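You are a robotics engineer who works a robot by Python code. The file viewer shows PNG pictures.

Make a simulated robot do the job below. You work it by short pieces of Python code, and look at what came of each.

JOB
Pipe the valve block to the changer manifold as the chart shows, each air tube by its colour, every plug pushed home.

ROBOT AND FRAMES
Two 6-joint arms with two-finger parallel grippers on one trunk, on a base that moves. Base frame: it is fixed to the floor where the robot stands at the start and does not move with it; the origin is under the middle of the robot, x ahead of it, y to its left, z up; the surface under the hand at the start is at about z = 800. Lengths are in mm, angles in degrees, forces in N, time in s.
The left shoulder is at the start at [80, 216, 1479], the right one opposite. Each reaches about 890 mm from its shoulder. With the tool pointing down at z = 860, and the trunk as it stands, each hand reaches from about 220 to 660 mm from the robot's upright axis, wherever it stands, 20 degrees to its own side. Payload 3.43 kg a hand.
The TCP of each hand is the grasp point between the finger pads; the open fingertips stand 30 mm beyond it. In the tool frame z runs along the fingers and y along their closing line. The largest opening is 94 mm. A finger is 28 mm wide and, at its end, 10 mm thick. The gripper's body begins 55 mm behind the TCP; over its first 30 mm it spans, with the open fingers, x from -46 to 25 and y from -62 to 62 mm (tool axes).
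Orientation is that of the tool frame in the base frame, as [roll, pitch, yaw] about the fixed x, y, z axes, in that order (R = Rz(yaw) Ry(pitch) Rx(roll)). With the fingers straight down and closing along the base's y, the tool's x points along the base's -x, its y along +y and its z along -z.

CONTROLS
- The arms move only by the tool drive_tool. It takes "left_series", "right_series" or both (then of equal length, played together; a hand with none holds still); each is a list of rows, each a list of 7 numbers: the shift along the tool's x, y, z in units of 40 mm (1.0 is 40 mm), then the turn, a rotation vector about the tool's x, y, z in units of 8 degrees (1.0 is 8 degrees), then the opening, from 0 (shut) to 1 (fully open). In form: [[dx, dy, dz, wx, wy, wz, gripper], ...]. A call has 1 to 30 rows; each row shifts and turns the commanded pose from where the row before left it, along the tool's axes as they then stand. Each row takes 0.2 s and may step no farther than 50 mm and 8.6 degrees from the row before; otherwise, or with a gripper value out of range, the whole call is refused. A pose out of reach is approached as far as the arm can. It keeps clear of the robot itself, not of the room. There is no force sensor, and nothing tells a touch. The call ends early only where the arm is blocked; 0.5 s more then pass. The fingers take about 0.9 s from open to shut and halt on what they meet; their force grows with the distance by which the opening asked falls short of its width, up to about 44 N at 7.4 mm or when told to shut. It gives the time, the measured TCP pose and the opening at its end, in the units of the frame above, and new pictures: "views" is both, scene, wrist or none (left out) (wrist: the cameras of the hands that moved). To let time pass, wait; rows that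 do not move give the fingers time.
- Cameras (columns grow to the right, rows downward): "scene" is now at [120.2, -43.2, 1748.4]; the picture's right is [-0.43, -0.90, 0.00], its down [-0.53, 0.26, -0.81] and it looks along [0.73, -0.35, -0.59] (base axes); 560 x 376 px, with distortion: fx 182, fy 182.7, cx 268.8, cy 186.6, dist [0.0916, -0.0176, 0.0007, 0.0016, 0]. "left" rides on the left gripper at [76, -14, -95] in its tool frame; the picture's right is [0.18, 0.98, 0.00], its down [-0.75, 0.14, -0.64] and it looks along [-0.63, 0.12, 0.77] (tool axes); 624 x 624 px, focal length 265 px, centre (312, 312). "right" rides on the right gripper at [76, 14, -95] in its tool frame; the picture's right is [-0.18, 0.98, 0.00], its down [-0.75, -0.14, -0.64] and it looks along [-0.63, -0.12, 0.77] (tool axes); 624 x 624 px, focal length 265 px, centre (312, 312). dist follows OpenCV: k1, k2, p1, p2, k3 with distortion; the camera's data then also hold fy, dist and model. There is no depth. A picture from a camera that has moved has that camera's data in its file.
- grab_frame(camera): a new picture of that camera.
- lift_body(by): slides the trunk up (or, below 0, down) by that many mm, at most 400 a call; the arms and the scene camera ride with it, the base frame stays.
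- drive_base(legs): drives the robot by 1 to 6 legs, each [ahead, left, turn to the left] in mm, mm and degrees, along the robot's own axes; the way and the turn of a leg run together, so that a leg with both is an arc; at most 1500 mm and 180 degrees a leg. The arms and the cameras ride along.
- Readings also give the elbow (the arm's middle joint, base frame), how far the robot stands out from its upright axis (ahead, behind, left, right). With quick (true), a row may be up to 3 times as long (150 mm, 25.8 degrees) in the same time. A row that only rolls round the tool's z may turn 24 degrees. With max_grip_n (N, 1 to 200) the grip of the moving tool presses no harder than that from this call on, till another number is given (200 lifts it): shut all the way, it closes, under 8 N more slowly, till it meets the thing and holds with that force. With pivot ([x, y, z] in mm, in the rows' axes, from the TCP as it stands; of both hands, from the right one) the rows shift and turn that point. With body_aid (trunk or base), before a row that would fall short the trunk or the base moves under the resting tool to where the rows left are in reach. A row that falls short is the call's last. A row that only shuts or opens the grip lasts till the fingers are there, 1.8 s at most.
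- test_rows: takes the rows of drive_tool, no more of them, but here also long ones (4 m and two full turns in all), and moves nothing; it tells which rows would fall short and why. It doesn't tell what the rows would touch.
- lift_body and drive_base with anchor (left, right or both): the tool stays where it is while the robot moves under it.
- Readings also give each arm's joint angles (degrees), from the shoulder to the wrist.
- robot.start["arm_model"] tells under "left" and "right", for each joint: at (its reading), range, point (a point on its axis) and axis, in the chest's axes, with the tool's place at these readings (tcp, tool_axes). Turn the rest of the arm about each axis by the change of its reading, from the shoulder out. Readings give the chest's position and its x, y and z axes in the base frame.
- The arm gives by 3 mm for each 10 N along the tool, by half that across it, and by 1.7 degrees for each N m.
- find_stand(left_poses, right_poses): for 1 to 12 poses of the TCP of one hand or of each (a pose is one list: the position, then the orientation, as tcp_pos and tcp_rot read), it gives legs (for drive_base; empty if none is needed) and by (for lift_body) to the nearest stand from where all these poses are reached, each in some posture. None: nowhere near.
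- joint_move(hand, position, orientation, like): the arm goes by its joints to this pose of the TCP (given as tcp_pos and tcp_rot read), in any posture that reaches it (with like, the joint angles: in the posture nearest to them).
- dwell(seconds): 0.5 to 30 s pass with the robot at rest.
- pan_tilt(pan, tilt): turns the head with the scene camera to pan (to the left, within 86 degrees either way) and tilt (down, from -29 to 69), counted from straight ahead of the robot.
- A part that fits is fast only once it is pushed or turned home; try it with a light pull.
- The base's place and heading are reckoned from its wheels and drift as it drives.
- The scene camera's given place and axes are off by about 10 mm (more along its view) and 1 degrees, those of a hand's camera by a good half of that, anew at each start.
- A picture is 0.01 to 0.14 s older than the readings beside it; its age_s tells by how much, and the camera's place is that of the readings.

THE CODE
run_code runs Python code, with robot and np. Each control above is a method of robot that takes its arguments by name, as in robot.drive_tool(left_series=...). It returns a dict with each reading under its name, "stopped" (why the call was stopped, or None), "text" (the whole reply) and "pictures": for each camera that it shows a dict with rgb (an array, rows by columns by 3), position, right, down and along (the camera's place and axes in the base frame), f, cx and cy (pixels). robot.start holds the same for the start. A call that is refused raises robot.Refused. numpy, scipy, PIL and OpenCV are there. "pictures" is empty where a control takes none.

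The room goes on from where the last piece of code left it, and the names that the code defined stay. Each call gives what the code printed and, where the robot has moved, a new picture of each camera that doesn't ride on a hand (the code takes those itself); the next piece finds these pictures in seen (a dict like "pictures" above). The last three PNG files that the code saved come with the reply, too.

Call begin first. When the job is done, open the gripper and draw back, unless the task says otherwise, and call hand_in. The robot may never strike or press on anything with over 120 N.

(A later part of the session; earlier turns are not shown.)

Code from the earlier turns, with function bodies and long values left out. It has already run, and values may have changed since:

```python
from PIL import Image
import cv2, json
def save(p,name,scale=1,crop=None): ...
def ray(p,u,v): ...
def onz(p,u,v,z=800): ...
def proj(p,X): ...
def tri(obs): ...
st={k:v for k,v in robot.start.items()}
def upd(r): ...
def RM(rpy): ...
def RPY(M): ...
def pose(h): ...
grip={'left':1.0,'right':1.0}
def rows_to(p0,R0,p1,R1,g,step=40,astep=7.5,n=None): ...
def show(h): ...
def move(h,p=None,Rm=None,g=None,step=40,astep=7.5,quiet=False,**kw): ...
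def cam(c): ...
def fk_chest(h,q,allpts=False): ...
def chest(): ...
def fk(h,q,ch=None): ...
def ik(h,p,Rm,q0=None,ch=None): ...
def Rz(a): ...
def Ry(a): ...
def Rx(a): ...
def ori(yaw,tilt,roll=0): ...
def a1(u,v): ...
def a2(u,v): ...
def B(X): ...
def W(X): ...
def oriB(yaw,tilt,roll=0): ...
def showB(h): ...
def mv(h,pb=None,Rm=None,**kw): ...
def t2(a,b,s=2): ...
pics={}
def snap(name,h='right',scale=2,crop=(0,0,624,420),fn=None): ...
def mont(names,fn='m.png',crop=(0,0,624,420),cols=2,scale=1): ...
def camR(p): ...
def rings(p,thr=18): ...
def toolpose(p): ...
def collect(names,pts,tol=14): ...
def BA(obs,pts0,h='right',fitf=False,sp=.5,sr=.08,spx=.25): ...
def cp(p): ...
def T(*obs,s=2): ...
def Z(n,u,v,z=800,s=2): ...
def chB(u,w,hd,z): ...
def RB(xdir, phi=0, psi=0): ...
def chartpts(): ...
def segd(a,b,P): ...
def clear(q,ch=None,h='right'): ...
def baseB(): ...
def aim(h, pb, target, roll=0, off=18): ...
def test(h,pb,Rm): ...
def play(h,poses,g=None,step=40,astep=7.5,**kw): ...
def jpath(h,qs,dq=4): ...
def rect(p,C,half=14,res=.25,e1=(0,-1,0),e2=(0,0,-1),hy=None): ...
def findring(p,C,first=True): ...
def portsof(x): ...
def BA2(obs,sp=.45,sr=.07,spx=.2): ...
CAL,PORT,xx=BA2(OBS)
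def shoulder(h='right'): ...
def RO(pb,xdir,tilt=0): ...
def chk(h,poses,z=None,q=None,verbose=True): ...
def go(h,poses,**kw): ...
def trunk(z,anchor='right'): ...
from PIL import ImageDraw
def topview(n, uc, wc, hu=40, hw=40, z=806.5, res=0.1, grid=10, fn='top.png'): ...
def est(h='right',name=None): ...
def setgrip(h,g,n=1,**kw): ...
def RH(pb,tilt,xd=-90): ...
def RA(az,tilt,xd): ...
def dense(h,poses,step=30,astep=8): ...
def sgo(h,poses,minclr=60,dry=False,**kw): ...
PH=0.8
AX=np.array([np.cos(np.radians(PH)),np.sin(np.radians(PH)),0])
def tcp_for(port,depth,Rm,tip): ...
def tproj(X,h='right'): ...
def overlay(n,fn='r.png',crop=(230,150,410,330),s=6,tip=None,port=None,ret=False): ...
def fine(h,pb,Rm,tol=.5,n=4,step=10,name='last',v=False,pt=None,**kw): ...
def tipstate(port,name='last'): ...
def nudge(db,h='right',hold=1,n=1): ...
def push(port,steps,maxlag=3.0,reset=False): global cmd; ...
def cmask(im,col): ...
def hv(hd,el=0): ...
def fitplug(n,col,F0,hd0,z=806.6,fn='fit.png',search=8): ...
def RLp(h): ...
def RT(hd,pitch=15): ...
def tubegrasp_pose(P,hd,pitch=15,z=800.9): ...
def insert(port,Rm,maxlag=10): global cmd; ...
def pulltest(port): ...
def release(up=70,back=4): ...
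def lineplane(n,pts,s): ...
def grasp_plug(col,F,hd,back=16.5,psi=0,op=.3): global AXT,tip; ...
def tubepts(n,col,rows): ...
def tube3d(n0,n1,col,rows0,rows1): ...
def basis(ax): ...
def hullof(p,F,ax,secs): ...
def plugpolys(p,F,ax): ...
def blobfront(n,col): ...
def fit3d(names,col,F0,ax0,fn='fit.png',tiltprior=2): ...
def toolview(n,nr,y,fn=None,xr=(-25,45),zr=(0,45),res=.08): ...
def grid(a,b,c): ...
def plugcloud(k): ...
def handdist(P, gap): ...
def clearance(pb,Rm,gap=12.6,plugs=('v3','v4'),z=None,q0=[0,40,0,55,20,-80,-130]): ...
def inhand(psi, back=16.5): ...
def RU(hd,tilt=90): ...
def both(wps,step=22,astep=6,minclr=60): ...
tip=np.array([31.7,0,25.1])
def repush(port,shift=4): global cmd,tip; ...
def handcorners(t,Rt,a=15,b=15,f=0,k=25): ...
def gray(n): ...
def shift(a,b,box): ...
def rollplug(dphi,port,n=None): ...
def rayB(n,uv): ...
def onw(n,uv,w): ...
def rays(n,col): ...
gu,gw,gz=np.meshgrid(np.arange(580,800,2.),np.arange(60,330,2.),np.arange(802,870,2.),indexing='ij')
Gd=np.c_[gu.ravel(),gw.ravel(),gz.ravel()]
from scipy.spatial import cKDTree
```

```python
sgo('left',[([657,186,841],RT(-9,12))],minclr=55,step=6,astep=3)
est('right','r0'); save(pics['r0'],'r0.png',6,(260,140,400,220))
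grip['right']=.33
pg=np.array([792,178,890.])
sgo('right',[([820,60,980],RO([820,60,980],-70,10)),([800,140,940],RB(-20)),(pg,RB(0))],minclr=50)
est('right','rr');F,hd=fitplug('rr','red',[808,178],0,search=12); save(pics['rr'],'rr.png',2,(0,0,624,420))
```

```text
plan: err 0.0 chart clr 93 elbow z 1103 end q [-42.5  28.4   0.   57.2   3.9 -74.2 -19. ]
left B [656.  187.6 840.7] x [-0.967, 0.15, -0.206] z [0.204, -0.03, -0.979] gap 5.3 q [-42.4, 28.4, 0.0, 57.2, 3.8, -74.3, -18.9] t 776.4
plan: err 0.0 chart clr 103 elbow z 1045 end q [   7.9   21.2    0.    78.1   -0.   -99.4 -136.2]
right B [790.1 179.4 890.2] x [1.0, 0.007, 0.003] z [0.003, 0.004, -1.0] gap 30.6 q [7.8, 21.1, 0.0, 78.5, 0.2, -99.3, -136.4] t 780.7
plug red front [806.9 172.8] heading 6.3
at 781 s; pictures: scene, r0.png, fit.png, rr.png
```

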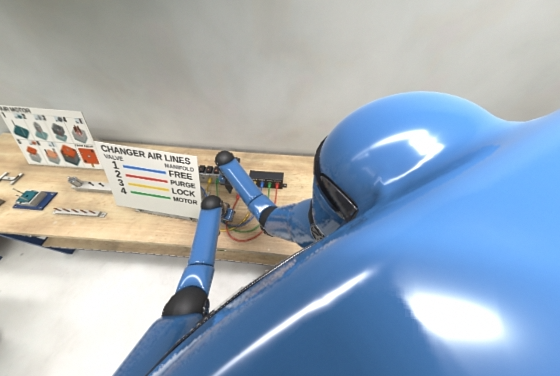

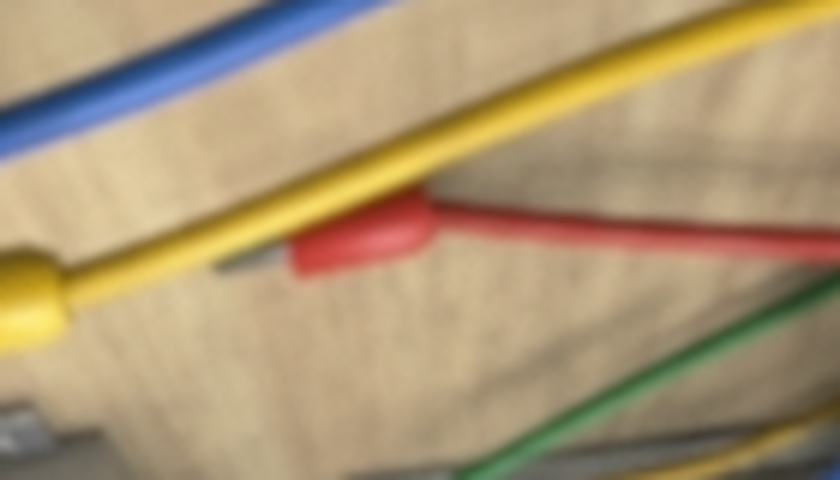

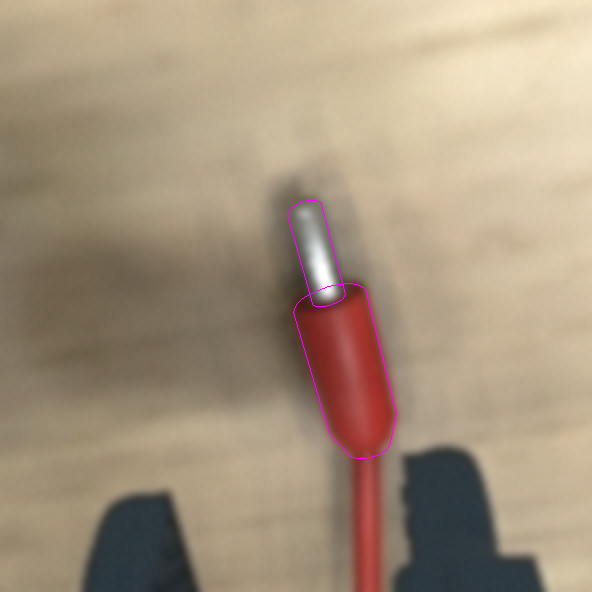

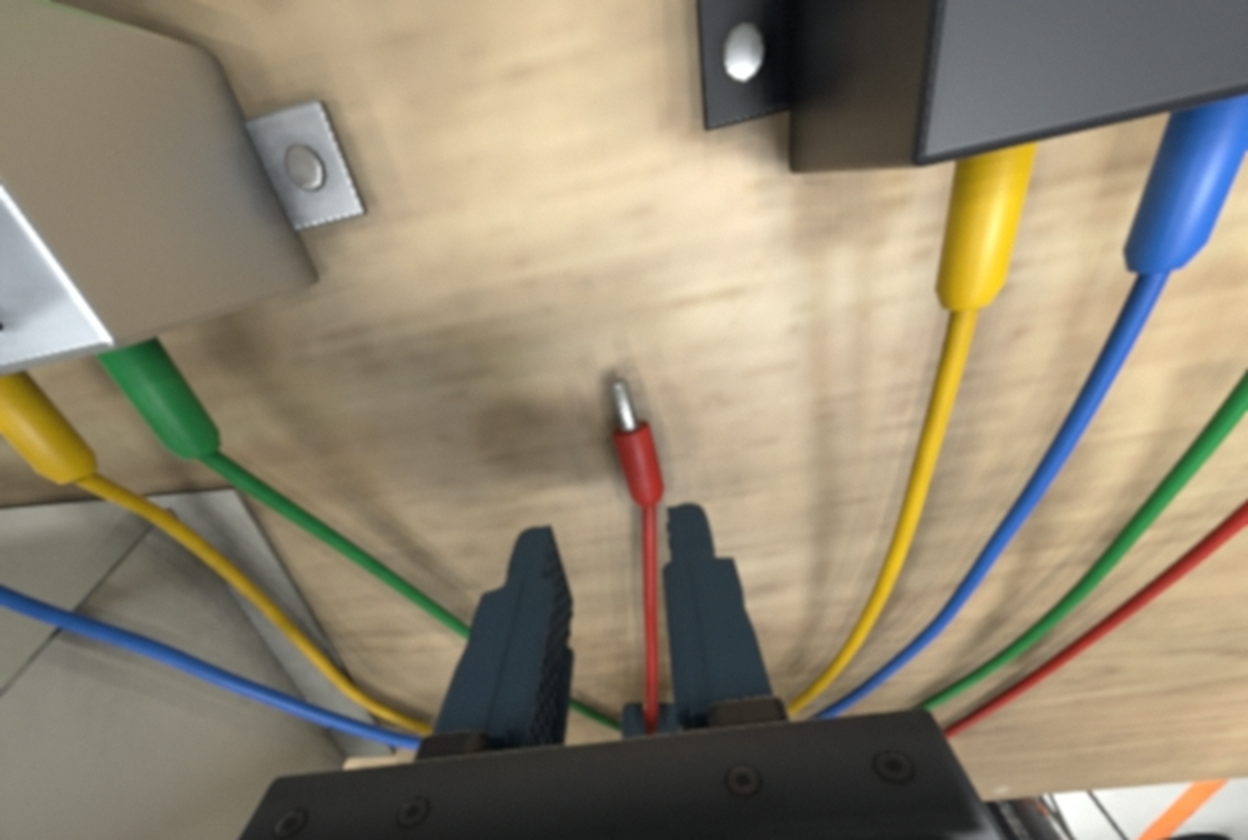

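```python
grasp_plug('red',F,hd,back=17)
overlay('g2',tip=tip,s=5)
```

```text
fine [789.4 170.8 842.8] err [ 0.6  0.2 -1.2] 0.21 gap 27.7
fine [790.5 170.7 831. ] err [-0.5  0.3  0.6] 0.26 gap 27.7
plug red front [807.8 172.7] heading 5.9
gap 12.3
tip in tool [33.5 -0.  24.3] [34.2  0.1 23.7] [1.0, 0.006, -0.003]
at 786 s; pictures: scene, fit.png, r.png
```

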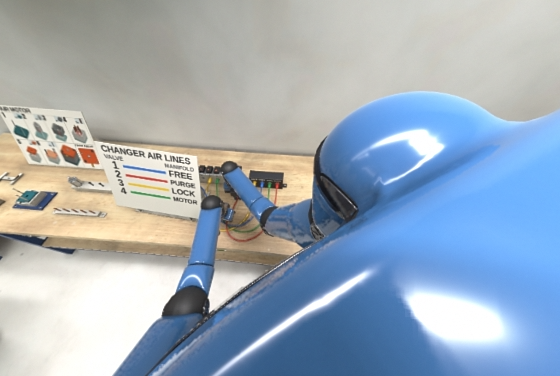

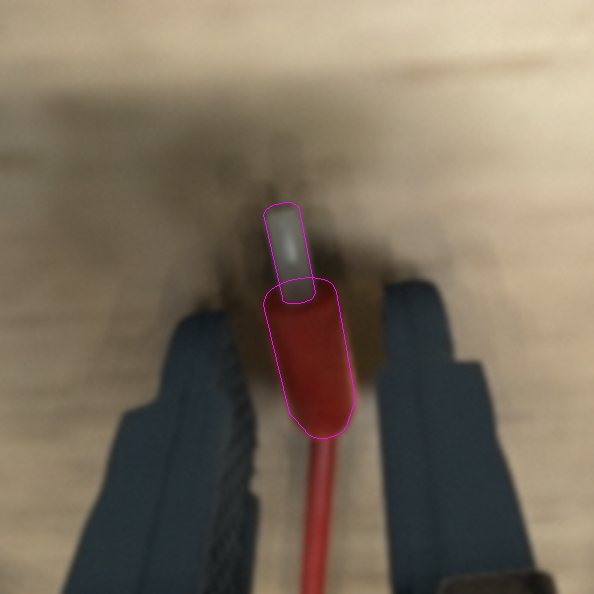

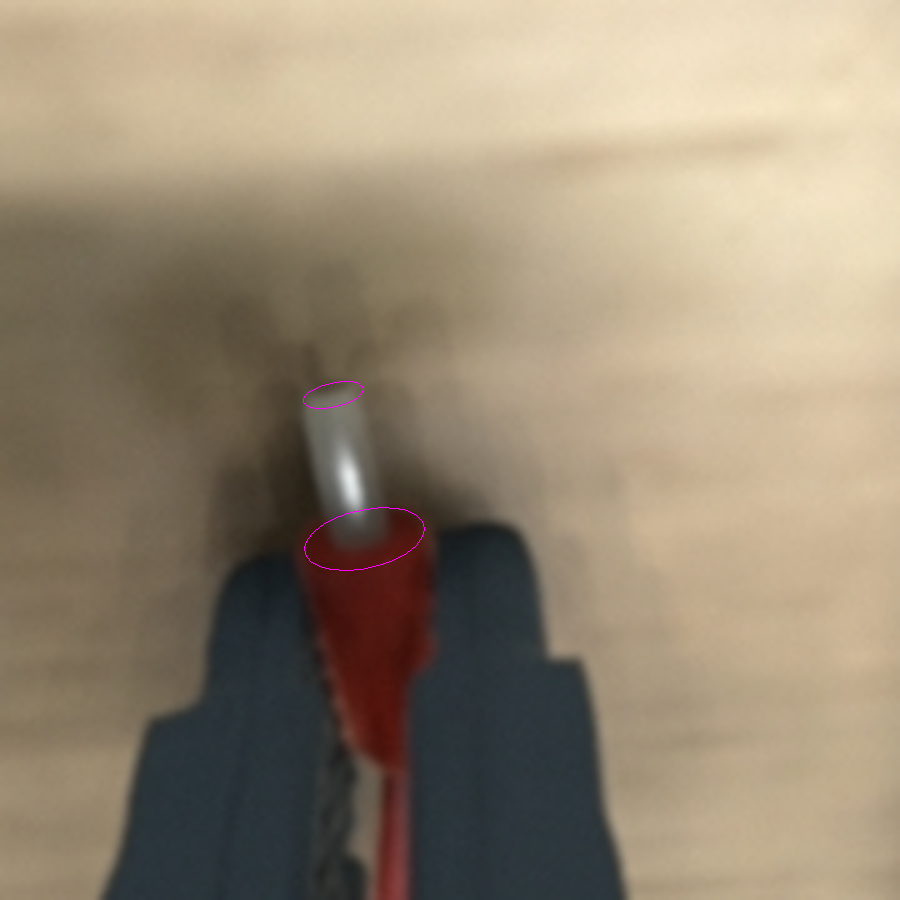

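```python
setgrip('left',.3,2,max_grip_n=200)
sgo('left',[([648,188,880],RT(-9,14)),([620,200,925],RT(-5,25)),([590,190,955],RT(0,45))],minclr=50)
sgo('right',[([793,172,870],RB(6)),([797,185,915],RB(3,12))],minclr=50,step=10)
trunk(1330,'both')
pl=('v1','v3','v4');print(tip)
for phi in (18,22,25,28,32):
  for dep in (-3,16):
    Rm=RB(PH,phi);print(phi,dep,clearance(tcp_for('v2',dep,Rm,tip),Rm,12.4,plugs=pl))
  print('  open',clearance(tcp_for('v2',15,Rm,tip),Rm,21,plugs=pl))
```

```text
gap 28.4
plan: err 0.0 chart clr 94 elbow z 1042 end q [-38.4  -0.    0.  107.1  10.5 -63.3 -14.3]
left B [588.8 189.  956.2] x [-0.705, 0.005, -0.71] z [0.71, 0.002, -0.705] gap 28.4 q [-38.4, -0.1, 0.0, 107.4, 10.5, -63.4, -14.5] t 789.0
plan: err 0.0 chart clr 111 elbow z 1073 end q [  11.7   18.7    0.    85.6    9.6  -96.9 -141.2]
right B [797.1 186.2 915.2] x [0.999, 0.052, -0.002] z [-0.013, 0.208, -0.978] gap 12.3 q [11.7, 18.7, 0.0, 85.7, 9.6, -97.0, -141.1] t 791.2
chest [169.2, -168.9, 1327.5]
right B [797.5 185.8 915.2] x [0.999, 0.051, -0.002] z [-0.012, 0.206, -0.979] gap 12.3 q [11.8, 21.6, 0.0, 95.2, 10.1, -109.3, -139.0] t 793.0
left B [588.4 189.6 956. ] x [-0.707, 0.005, -0.707] z [0.707, 0.0, -0.707] gap 28.4 q [-38.4, 3.6, 0.0, 117.3, 9.6, -76.9, -12.0] t 793.0
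[33.5  0.  24. ]
18 -3 {'cheek': 'back 2.8', 'board': 'ball 15.5', 'block': 'fing 23.3', 'sol': 'rail 23.0', 'plugs': 'fing 11.7', 'forearm': -4, 'ik': 0.0, 'j': [48.0, -78.0, -132.0]}
18 16 {'cheek': 'back 13.4', 'board': 'ball 32.0', 'block': 'fing 4.3', 'sol': 'rail 6.3', 'plugs': 'fing 11.7', 'forearm': 6, 'ik': 0.0, 'j': [40.0, -75.0, -134.0]}
  open {'cheek': 'back 12.4', 'board': 'ball 31.1', 'block': 'fing 5.3', 'sol': 'rail 6.8', 'plugs': 'fing 8.3', 'forearm': 6, 'ik': 0.0, 'j': [41.0, -75.0, -134.0]}
22 -3 {'cheek': 'tip 6.9', 'board': 'ball 19.0', 'block': 'fing 23.3', 'sol': 'rail 22.3', 'plugs': 'fing 9.6', 'forearm': 7, 'ik': 0.0, 'j': [52.0, -77.0, -133.0]}
22 16 {'cheek': 'back 16.0', 'board': 'ball 35.5', 'block': 'fing 4.3', 'sol': 'rail 3.4', 'plugs': 'fing 9.6', 'forearm': 18, 'ik': 0.0, 'j': [45.0, -75.0, -135.0]}
  open {'cheek': 'back 15.2', 'board': 'ball 34.6', 'block': 'fing 5.3', 'sol': 'rail 4.3', 'plugs': 'fing 5.9', 'forearm': 17, 'ik': 0.0, 'j': [46.0, -75.0, -135.0]}
25 -3 {'cheek': 'tip 6.7', 'board': 'ball 22.1', 'block': 'rail 22.1', 'sol': 'rail 22.2', 'plugs': 'fing 8.2', 'forearm': 15, 'ik': 0.0, 'j': [54.0, -76.0, -134.0]}
25 16 {'cheek': 'back 19.3', 'board': 'ball 38.5', 'block': 'fing 4.3', 'sol': 'rail 3.2', 'plugs': 'fing 8.2', 'forearm': 26, 'ik': 0.0, 'j': [48.0, -74.0, -137.0]}
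  open {'cheek': 'back 18.7', 'board': 'ball 37.6', 'block': 'fing 5.3', 'sol': 'rail 4.2', 'plugs': 'fing 4.2', 'forearm': 26, 'ik': 0.0, 'j': [49.0, -74.0, -136.0]}
28 -3 {'cheek': 'tip 6.6', 'board': 'ball 27.0', 'block': 'rail 19.4', 'sol': 'blue 21.7', 'plugs': 'fing 6.7', 'forearm': 23, 'ik': 0.0, 'j': [57.0, -74.0, -135.0]}
28 16 {'cheek': 'back 23.1', 'board': 'ball 42.9', 'block': 'fing 4.3', 'sol': 'rail 3.2', 'plugs': 'fing 6.7', 'forearm': 35, 'ik': 0.0, 'j': [51.0, -72.0, -138.0]}
  open {'cheek': 'back 22.6', 'board': 'ball 42.0', 'block': 'fing 5.3', 'sol': 'rail 4.2', 'plugs': 'fing 2.6', 'forearm': 34, 'ik': 0.0, 'j': [51.0, -72.0, -138.0]}
32 -3 {'cheek': 'tip 6.3', 'board': 'ball 35.7', 'block': 'rail 16.9', 'sol': 'blue 19.6', 'plugs': 'fing 4.8', 'forearm': 35, 'ik': 0.0, 'j': [59.0, -72.0, -137.0]}
32 16 {'cheek': 'tip 25.0', 'board': 'ball 50.7', 'block': 'fing 4.3', 'sol': 'rail 3.1', 'plugs': 'fing 4.8', 'forearm': 46, 'ik': 0.0, 'j': [54.0, -70.0, -140.0]}
  open {'cheek': 'tip 23.9', 'board': 'ball 49.9', 'block': 'rail 5.0', 'sol': 'rail 4.1', 'plugs': 'fing 0.7', 'forearm': 46, 'ik': 0.0, 'j': [54.0, -71.0, -139.0]}
at 793 s; pictures: scene
```

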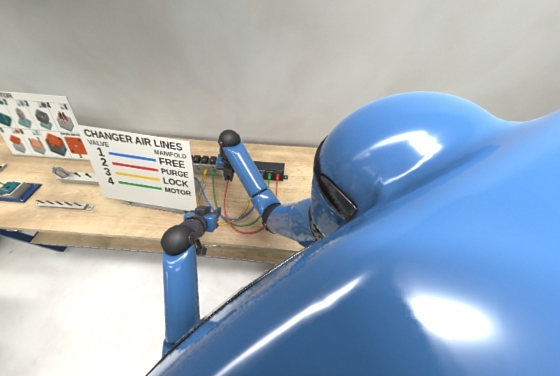

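```python
Rm=RB(PH,25);zt=B(Rm[:,2]);P2=tcp_for('v2',-3,Rm,tip);print(P2)
def at2(d,ph):
    R_=RB(PH,ph);return (PORT['v2']-3*AX-d*zt-B(R_@tip),R_)
for d,ph in ((130,40),(90,37),(60,33),(45,30),(25,27),(10,25),(0,25)): print(d,ph,at2(d,ph)[0],clearance(*at2(d,ph),12.4,plugs=pl))
sgo('right',[([818,230,960],RB(PH,35)),at2(110,39),at2(75,35),at2(45,30)],minclr=30,step=12)
grip['left']=1;pL=[597,165,960];sgo('left',[(pL,oriB(24,60))],minclr=50)
snap('l0','left',2,(0,0,624,420))
est('right','last');overlay('last',tip=tip,port='v2',s=3,crop=(130,80,480,360))
```

```text
[826.8 358.6 871.6]
130 40 [827.6 298.4 986. ] {'cheek': 'tip 42.2', 'board': 'blue 24.0', 'block': 'tip 72.8', 'sol': 'tip 58.3', 'plugs': 'tip 97.6', 'forearm': 81, 'ik': 0.0, 'j': [89.0, -90.0, -133.0]}
90 37 [827.4 316.3 950.6] {'cheek': 'tip 26.8', 'board': 'back 33.3', 'block': 'tip 40.8', 'sol': 'tip 33.3', 'plugs': 'tip 60.9', 'forearm': 54, 'ik': 0.0, 'j': [81.0, -85.0, -135.0]}
60 33 [827.2 330.4 924.3] {'cheek': 'tip 18.7', 'board': 'ball 32.9', 'block': 'tip 25.1', 'sol': 'fing 30.2', 'plugs': 'tip 34.1', 'forearm': 34, 'ik': 0.0, 'j': [74.0, -83.0, -135.0]}
45 30 [827.1 337.8 911.4] {'cheek': 'tip 15.6', 'board': 'ball 23.1', 'block': 'tip 24.3', 'sol': 'fing 29.2', 'plugs': 'tip 22.5', 'forearm': 24, 'ik': 0.0, 'j': [69.0, -82.0, -134.0]}
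25 27 [826.9 347.3 893.9] {'cheek': 'tip 11.5', 'board': 'ball 17.8', 'block': 'fing 23.3', 'sol': 'rail 27.2', 'plugs': 'tip 13.4', 'forearm': 18, 'ik': 0.0, 'j': [63.0, -80.0, -134.0]}
10 25 [826.8 354.4 880.6] {'cheek': 'tip 8.7', 'board': 'ball 18.4', 'block': 'fing 23.3', 'sol': 'rail 22.8', 'plugs': 'tip 13.1', 'forearm': 14, 'ik': 0.0, 'j': [57.0, -78.0, -134.0]}
0 25 [826.8 358.6 871.6] {'cheek': 'tip 6.7', 'board': 'ball 22.1', 'block': 'rail 22.1', 'sol': 'rail 22.2', 'plugs': 'fing 8.2', 'forearm': 15, 'ik': 0.0, 'j': [54.0, -76.0, -134.0]}
plan: err 0.0 chart clr 61 elbow z 1005 end q [   6.3   34.4    0.    69.4   21.   -82.2 -134.2]
right B [827.  335.8 910.5] x [1.0, 0.012, 0.002] z [-0.005, 0.503, -0.864] gap 12.3 q [6.5, 33.8, 0.0, 70.3, 21.1, -82.2, -134.3] t 797.2
plan: err 0.0 chart clr 176 elbow z 965 end q [-54.5  -1.4   0.  115.8 -26.7 -60.2  28.1]
left B [598.  163.3 958.4] x [-0.461, -0.201, -0.864] z [0.79, 0.351, -0.503] gap 93.9 q [-54.6, -1.3, 0.0, 115.6, -26.7, -60.3, 28.1] t 798.5
at 799 s; pictures: scene, l0.png, r.png
```

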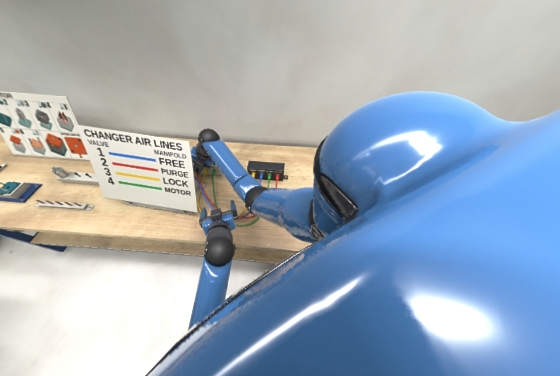

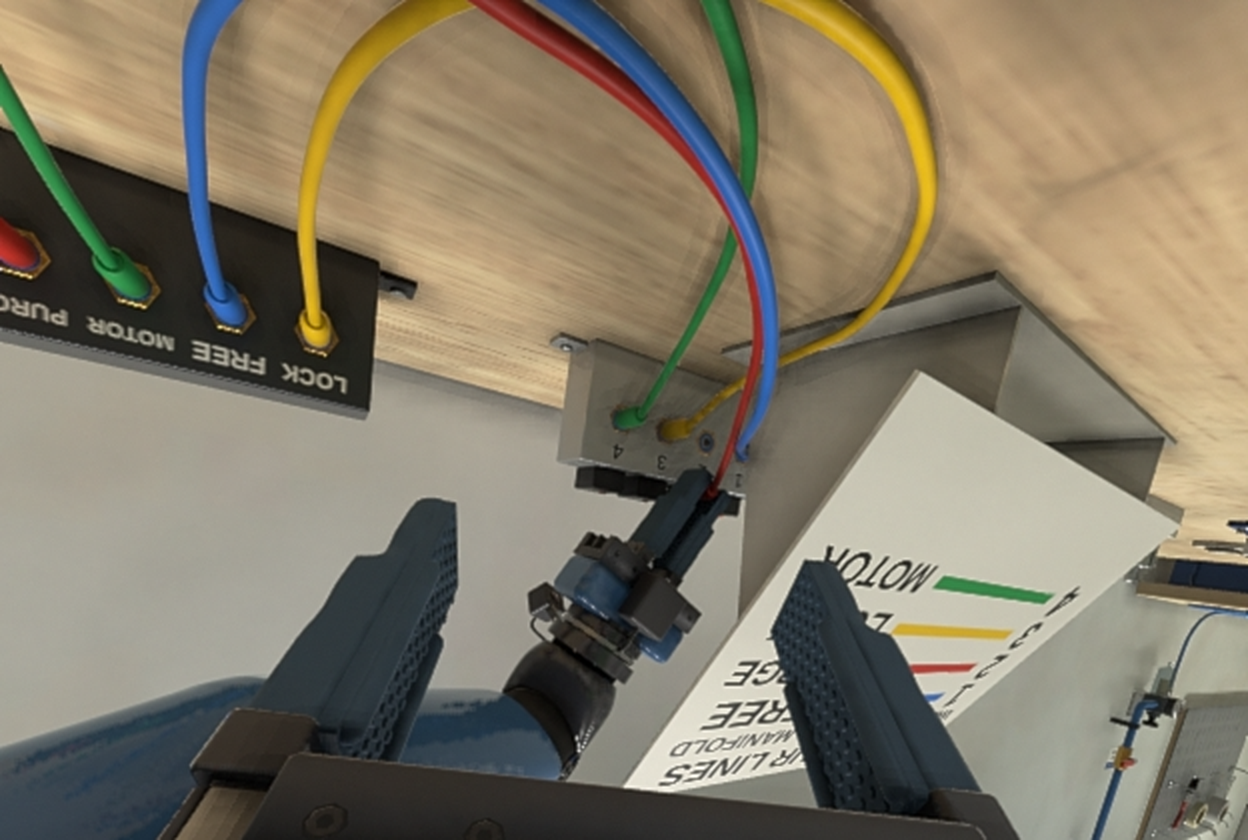

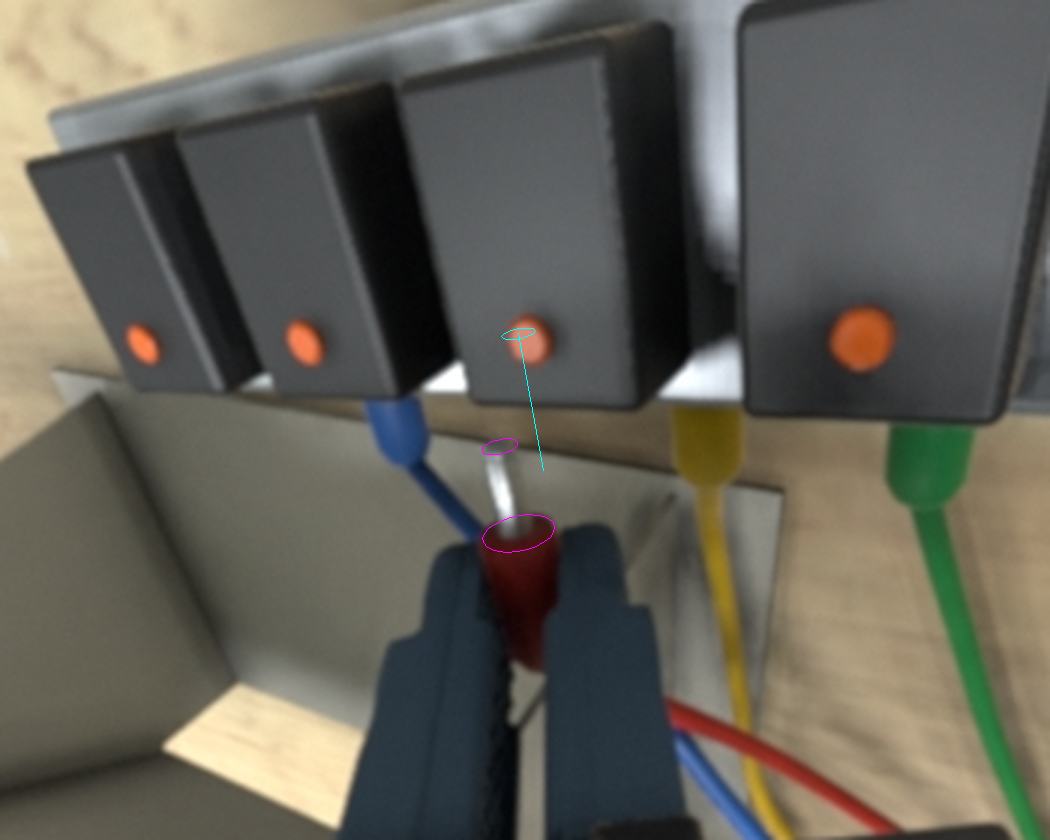

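```python
cr=(280,170,430,340)
snap('l0','left',6,cr)
p_,R_=at2(25,27);fine('right',p_,R_,n=1,tol=1,step=6,pt=tip)
p_,R_=at2(10,25);fine('right',p_+[.7,0,0],R_,n=1,tol=.8,step=5,pt=tip)
fine('right',tcp_for('v2',-2,Rm,tip),Rm,n=4,tol=.6,step=4,pt=tip)
snap('l1','left',6,cr);print(tipstate('v2'))
overlay('last',tip=tip,port='v2',s=3,crop=(130,80,480,360))
```

```text
fine [827.6 348.  893.6] err [-0.6 -0.8  0.3] 0.33 gap 12.3
fine [828.2 353.2 880.6] err [-0.6  1.2 -0. ] 0.11 gap 12.3
fine [827.2 357.9 871.1] err [0.6 0.7 0.5] 0.23 gap 12.3
(array([-2.6, -0.7, -0.5]), array([0.1, 0.1]))
at 804 s; pictures: scene, l0.png, l1.png, r.png
```

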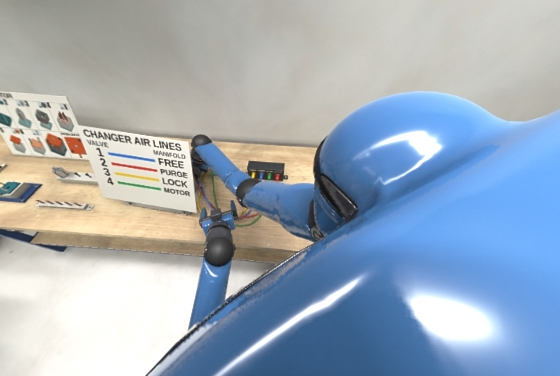

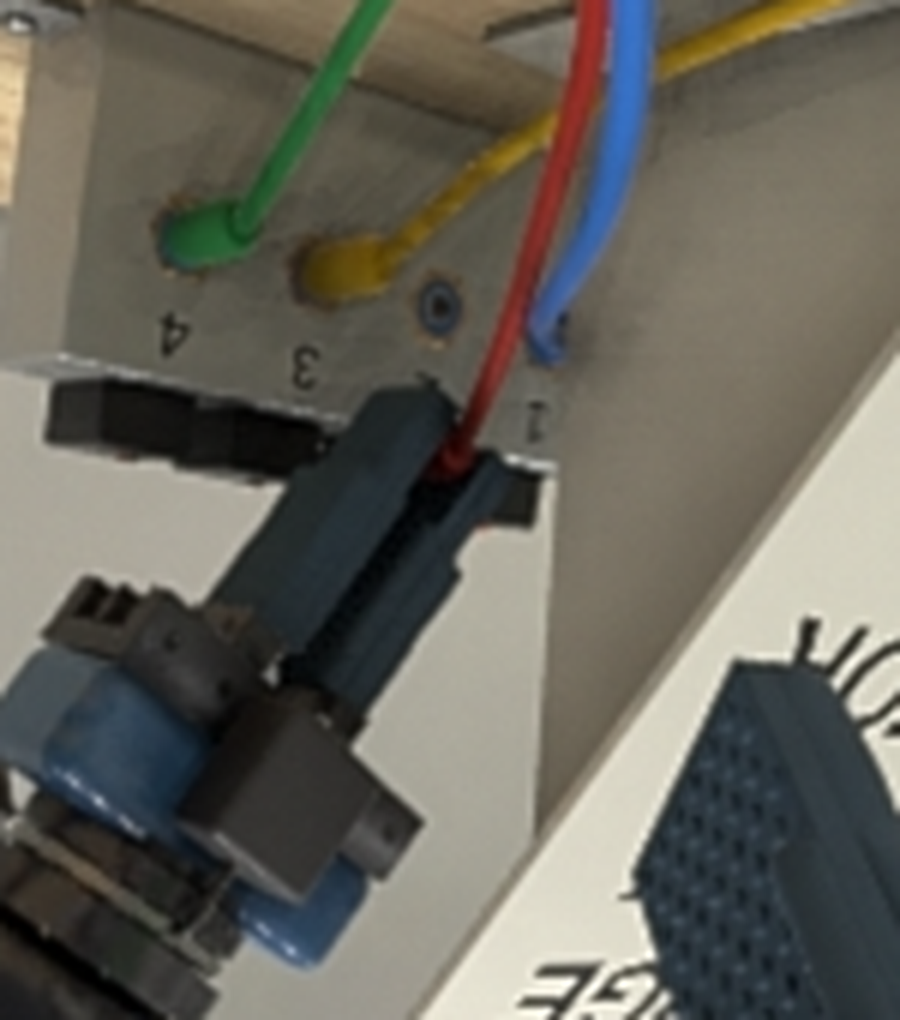

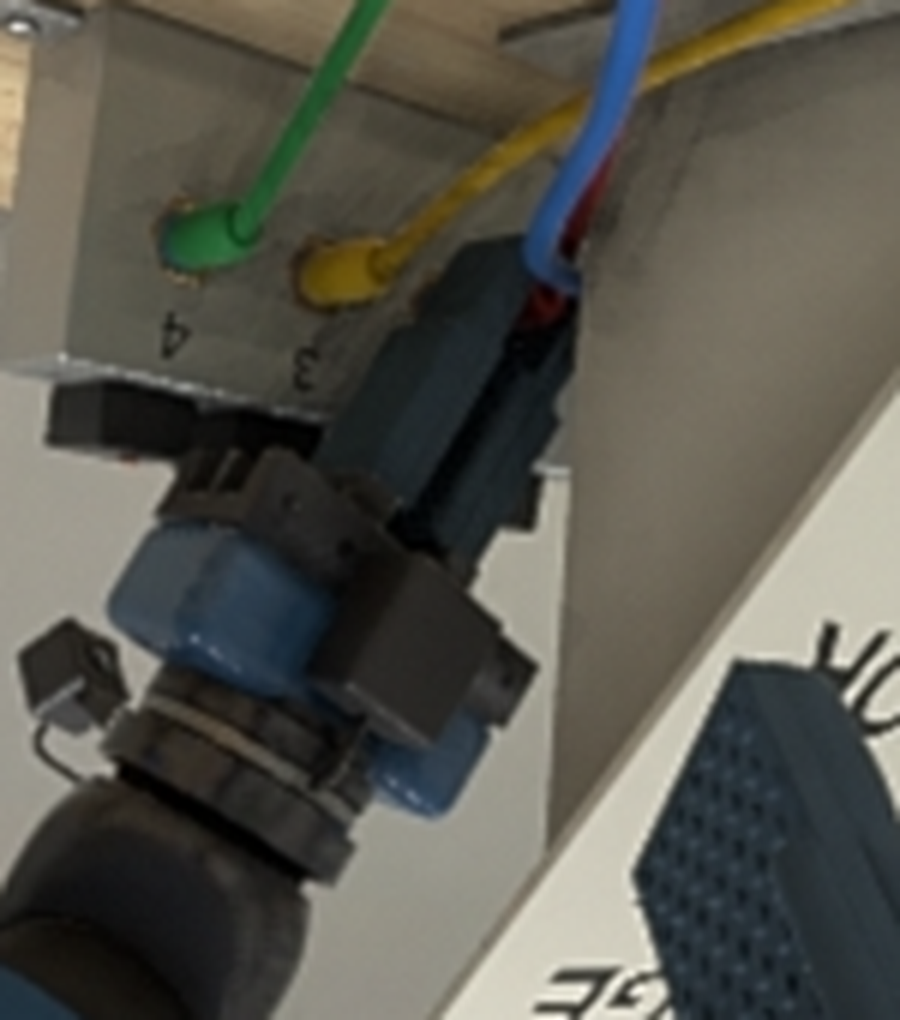

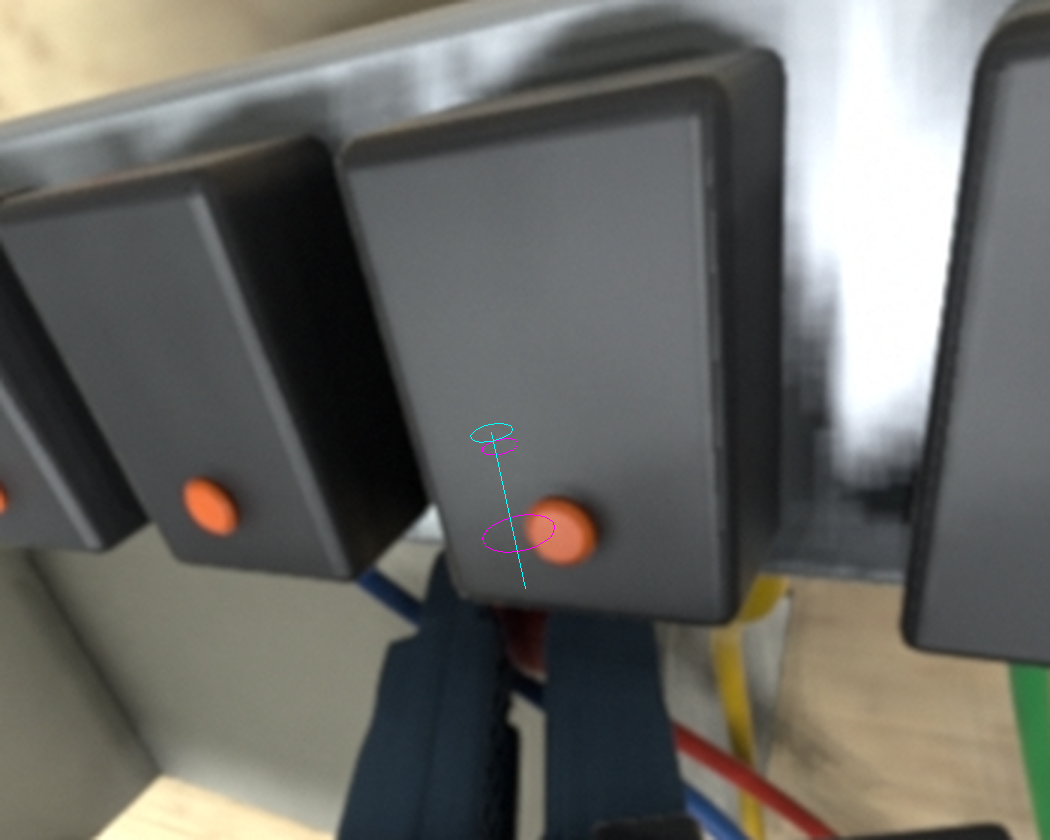

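```python
nudge([0,.6,.4])
x,a=tipstate('v2');cmd=x[0];hist=[];res=None;print(x,a)
for i in range(22):
    s=2.0 if cmd-x[0]<6 else 1.5
    nudge(s*AX);cmd+=s;x,a=tipstate('v2');lag=cmd-x[0];hist.append(x[0])
    print('cmd %.1f'%cmd,'tip',x,'ang',a,'lag %.1f'%lag,'gap',st['right_finger_gap'])
    if x[0]<3.5 and lag>4.2: res='blocked at the mouth';break
    if x[0]>14.3 and lag>7.2 and len(hist)>2 and hist[-2]>14: res='home';break
    if lag>10: res='lag limit';break
print(res)
snap('l2','left',6,cr)
```

```text
[-1.6  0.4 -0.1] [0.1 0.1]
cmd 0.4 tip [ 0.9  0.9 -1. ] ang [0.1 0.2] lag -0.5 gap 12.3
cmd 2.4 tip [ 1.4  1.1 -0.5] ang [0.  0.1] lag 1.0 gap 12.3
cmd 4.4 tip [ 4.   0.7 -0.8] ang [-0.1  0.1] lag 0.4 gap 12.3
cmd 6.4 tip [ 4.8  0.7 -0.7] ang [-0.   0.1] lag 1.7 gap 12.3
cmd 8.4 tip [ 6.  0. -1.] ang [0.1 0.1] lag 2.5 gap 12.3
cmd 10.4 tip [ 8.2  0.7 -0.9] ang [0.1 0.3] lag 2.3 gap 12.3
cmd 12.4 tip [ 9.8  0.1 -1. ] ang [0.1 0.1] lag 2.6 gap 12.3
cmd 14.4 tip [ 9.5  0.2 -0.8] ang [ 0.1 -0. ] lag 4.9 gap 12.3
cmd 16.4 tip [10.3  0.9 -1.1] ang [ 0.2 -0.3] lag 6.2 gap 12.3
cmd 17.9 tip [11.3  1.  -0.5] ang [ 0.3 -0.2] lag 6.7 gap 12.3
cmd 19.4 tip [11.7  1.1 -0.5] ang [ 0.4 -0.2] lag 7.8 gap 12.3
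cmd 20.9 tip [14.9  1.6 -1.1] ang [-0.1  0.1] lag 6.1 gap 12.3
cmd 22.4 tip [15.7  1.5 -1.4] ang [-0.5  0.2] lag 6.8 gap 12.3
cmd 23.9 tip [15.7  1.5 -1.3] ang [-0.5  0.3] lag 8.2 gap 12.3
home
at 813 s; pictures: scene, l2.png
```

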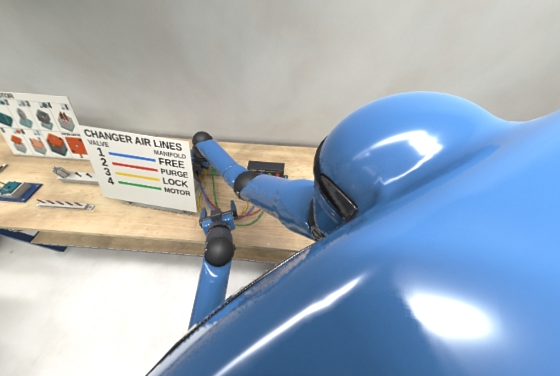

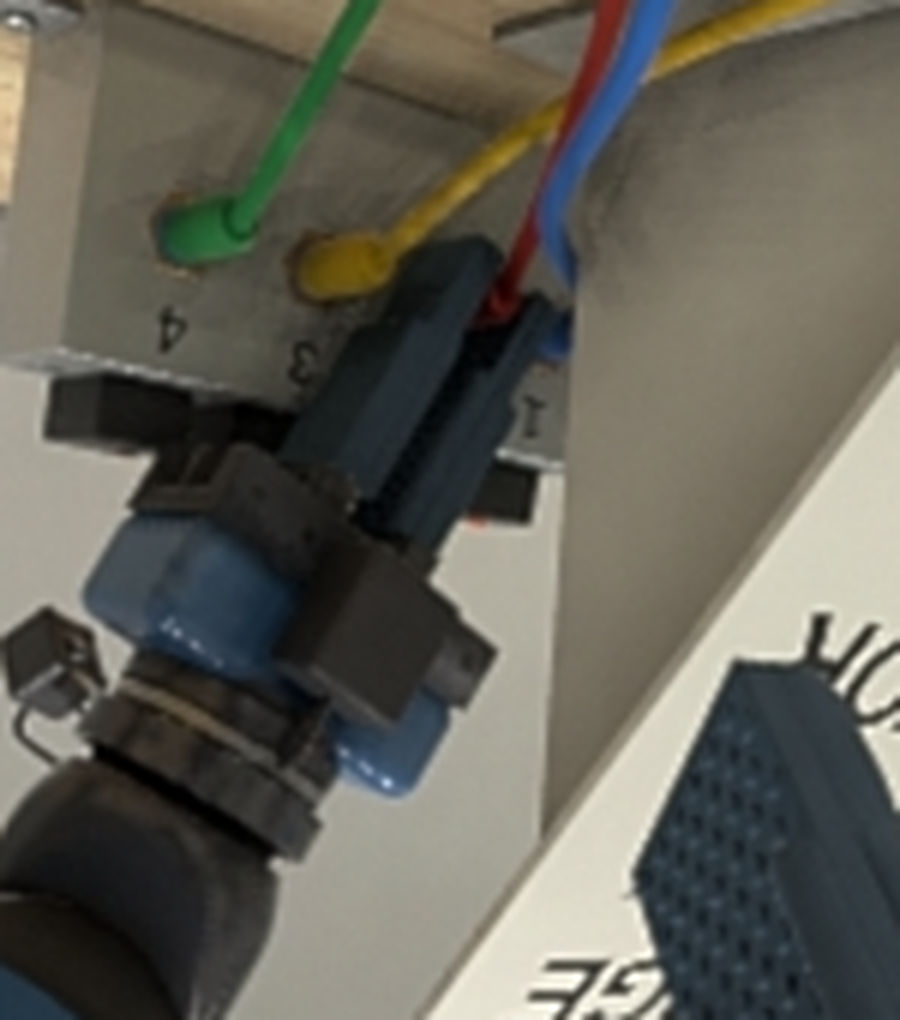

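```python
push('v2',[1.5],maxlag=11)
m=pulltest('v2')
if m>-2.5:
    setgrip('right',.21,2)
    tt,RR=pose('right');c0=B(tt);z0=B(RR[:,2])
    wp=[(c0-[1.5,0,0]-z0*d,RB(PH,ph)) for d,ph in ((15,25),(30,28),(50,33),(70,38),(100,43),(125,45))]
    for w in wp: print(clearance(*w,20,plugs=pl))
    sgo('right',wp,minclr=15,step=8,astep=3)
    snap('l3','left',6,cr);snap('a','right',2,(0,0,624,420))
```

```text
cmd 25.4 tip [16.   0.3 -0.8] ang [-0.7  0.3] lag 9.5 gap 12.3
cmd 23.0 tip [16.   0.3 -0.8] ang [-0.7  0.3] lag 7.0 gap 12.3
cmd 20.6 tip [16.   0.3 -0.8] ang [-0.7  0.3] lag 4.6 gap 12.3
cmd 18.2 tip [16.   0.3 -0.8] ang [-0.6  0.4] lag 2.2 gap 12.3
cmd 15.8 tip [16.   0.3 -1.1] ang [-0.5  0.5] lag -0.2 gap 12.3
cmd 13.4 tip [16.   0.3 -1. ] ang [-0.5  0.6] lag -2.6 gap 12.3
moved on pull 0.0
cmd 15.6 tip [16.   0.3 -1. ] ang [-0.5  0.6] lag -0.4 gap 12.3
gap 19.5
{'cheek': 'back 23.6', 'board': 'ball 31.1', 'block': 'fing 5.7', 'sol': 'rail 10.7', 'plugs': 'tip 11.0', 'forearm': 23, 'ik': 0.0, 'j': [53.0, -77.0, -136.0]}
{'cheek': 'tip 29.5', 'board': 'ball 31.1', 'block': 'fing 5.9', 'sol': 'fing 11.7', 'plugs': 'tip 13.5', 'forearm': 30, 'ik': 0.0, 'j': [59.0, -79.0, -136.0]}
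{'cheek': 'tip 33.3', 'board': 'ball 39.4', 'block': 'tip 7.0', 'sol': 'fing 11.9', 'plugs': 'tip 26.2', 'forearm': 40, 'ik': 0.0, 'j': [67.0, -80.0, -137.0]}
{'cheek': 'tip 37.5', 'board': 'cyl 51.4', 'block': 'tip 16.9', 'sol': 'tip 13.2', 'plugs': 'tip 43.2', 'forearm': 54, 'ik': 0.0, 'j': [73.0, -80.0, -137.0]}
{'cheek': 'tip 44.1', 'board': 'back 46.9', 'block': 'tip 43.6', 'sol': 'tip 27.5', 'plugs': 'tip 70.7', 'forearm': 74, 'ik': 0.0, 'j': [80.0, -82.0, -137.0]}
{'cheek': 'tip 50.3', 'board': 'blue 39.0', 'block': 'tip 66.4', 'sol': 'tip 48.9', 'plugs': 'tip 94.5', 'forearm': 88, 'ik': 0.0, 'j': [84.0, -84.0, -136.0]}
plan: err 0.0 chart clr 60 elbow z 1033 end q [  13.3   29.9    0.    84.5   34.2  -84.1 -136.4]
right B [843.1 306.6 985.3] x [1.0, 0.012, -0.005] z [-0.012, 0.707, -0.707] gap 19.5 q [13.4, 29.9, 0.0, 84.5, 34.4, -84.3, -136.3] t 821.3
at 821 s; pictures: scene, l3.png, a.png
```

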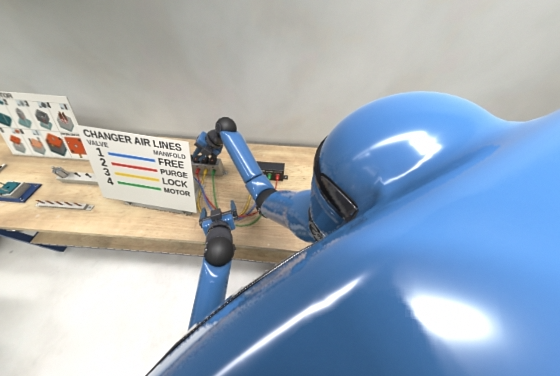

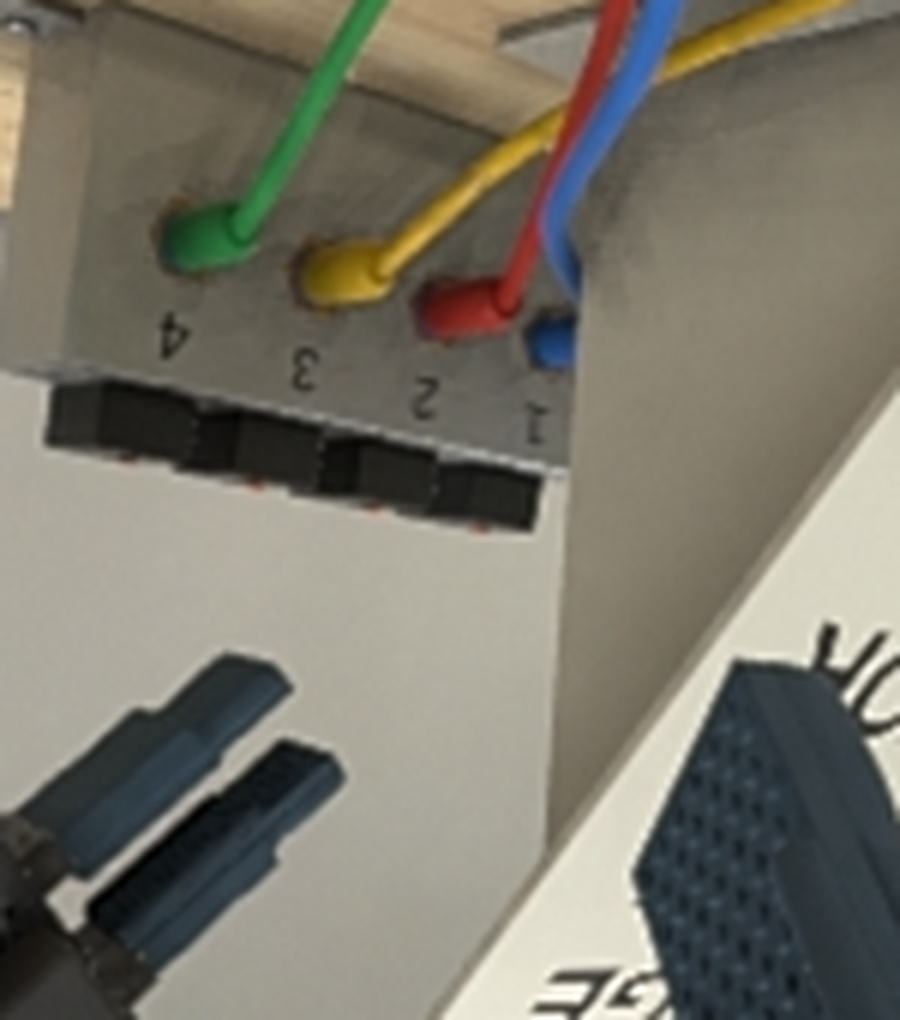

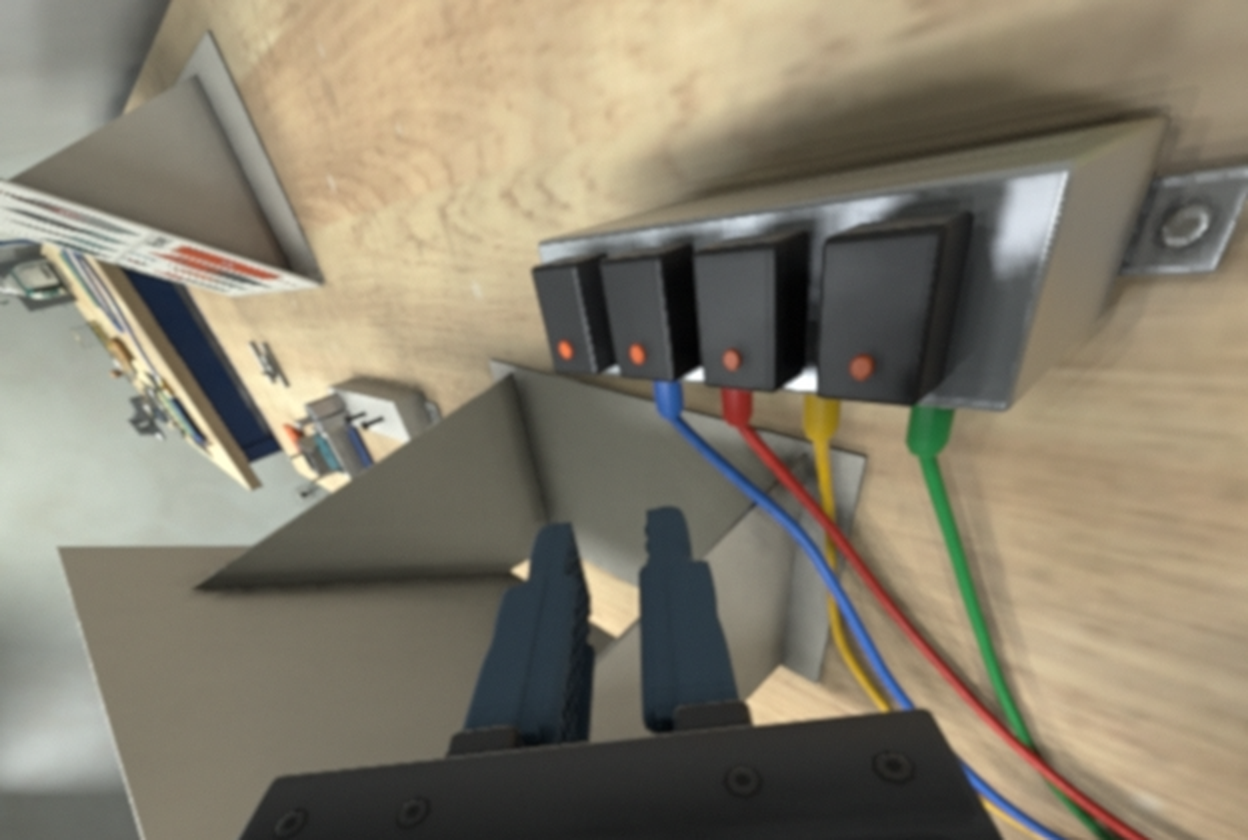

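```python
def homeview(n,keys,fn,s=4):
    p=cp(n);P_=[plugpolys(p,PORT[k],AX)[0] for k in keys];A=np.vstack(P_);crop=(int(A[:,0].min())-35,max(0,int(A[:,1].min())-15),int(A[:,0].max())+35,int(A[:,1].max())+20)
    I=Image.fromarray(np.asarray(p['rgb']).astype(np.uint8)).crop(crop);I=I.resize((I.width*s,I.height*s),Image.LANCZOS);d=ImageDraw.Draw(I)
    for b in P_:
        pts=[tuple((q-crop[:2])*s) for q in b];d.line(pts+pts[:1],fill=(255,0,255))
    I.save(fn)
pv=np.array([840,318,965.]);Rv=RA(88,38,-78);grip['right']=.3
sgo('right',[([840,290,1000],RA(88,42,-40)),([840,300,985],RA(88,40,-78)),(pv,Rv)],minclr=40,step=15)
est('right','fv');homeview('fv',('v1','v2','v3','v4'),'fv.png',5)
sgo('right',[([845,250,985],RA(85,35,-80))],minclr=40)
trunk(1400,None)
pr=[850,0,965];sgo('right',[([850,120,1020],RA(70,38,-85)),(pr,RA(88,35,-80))],minclr=40)
est('right','fm');homeview('fm',('purge','motor','free','lock'),'fm.png',4)
```

```text
plan: err 0.0 chart clr 79 elbow z 1029 end q [ 10.1  31.3   0.   81.4  26.6 -84.9 -56.1]
right B [839.9 319.8 963.7] x [0.219, -0.772, -0.596] z [0.019, 0.614, -0.789] gap 28.6 q [10.0, 31.5, 0.0, 81.0, 26.6, -84.7, -56.2] t 824.5
plan: err 0.0 chart clr 87 elbow z 1023 end q [ 15.4  27.    0.   93.6  25.6 -95.2 -55.5]
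right B [846.4 250.  986.2] x [0.186, -0.806, -0.562] z [0.052, 0.579, -0.813] gap 28.6 q [15.6, 26.9, 0.0, 93.8, 26.0, -95.0, -55.4] t 825.5
chest [169.1, -168.2, 1399.5]
right B [ 845.9  249.1 1056.5] x [0.187, -0.809, -0.558] z [0.051, 0.575, -0.817] gap 28.6 q [15.5, 27.0, 0.0, 93.8, 25.9, -95.1, -55.3] t 826.9
left B [ 597.   163.7 1029.2] x [-0.463, -0.201, -0.863] z [0.789, 0.351, -0.505] gap 93.9 q [-54.5, -1.4, 0.0, 115.7, -26.5, -60.4, 27.8] t 826.9
plan: err 0.0 chart clr 106 elbow z 1049 end q [  46.1    9.9    0.   102.    35.8 -103.5  -83.1]
right B [852.5  -1.5 964.9] x [0.183, -0.807, -0.561] z [0.02, 0.573, -0.819] gap 28.6 q [46.2, 10.1, 0.0, 101.8, 35.8, -103.7, -83.4] t 829.6
at 830 s; pictures: scene, fv.png, fm.png
```

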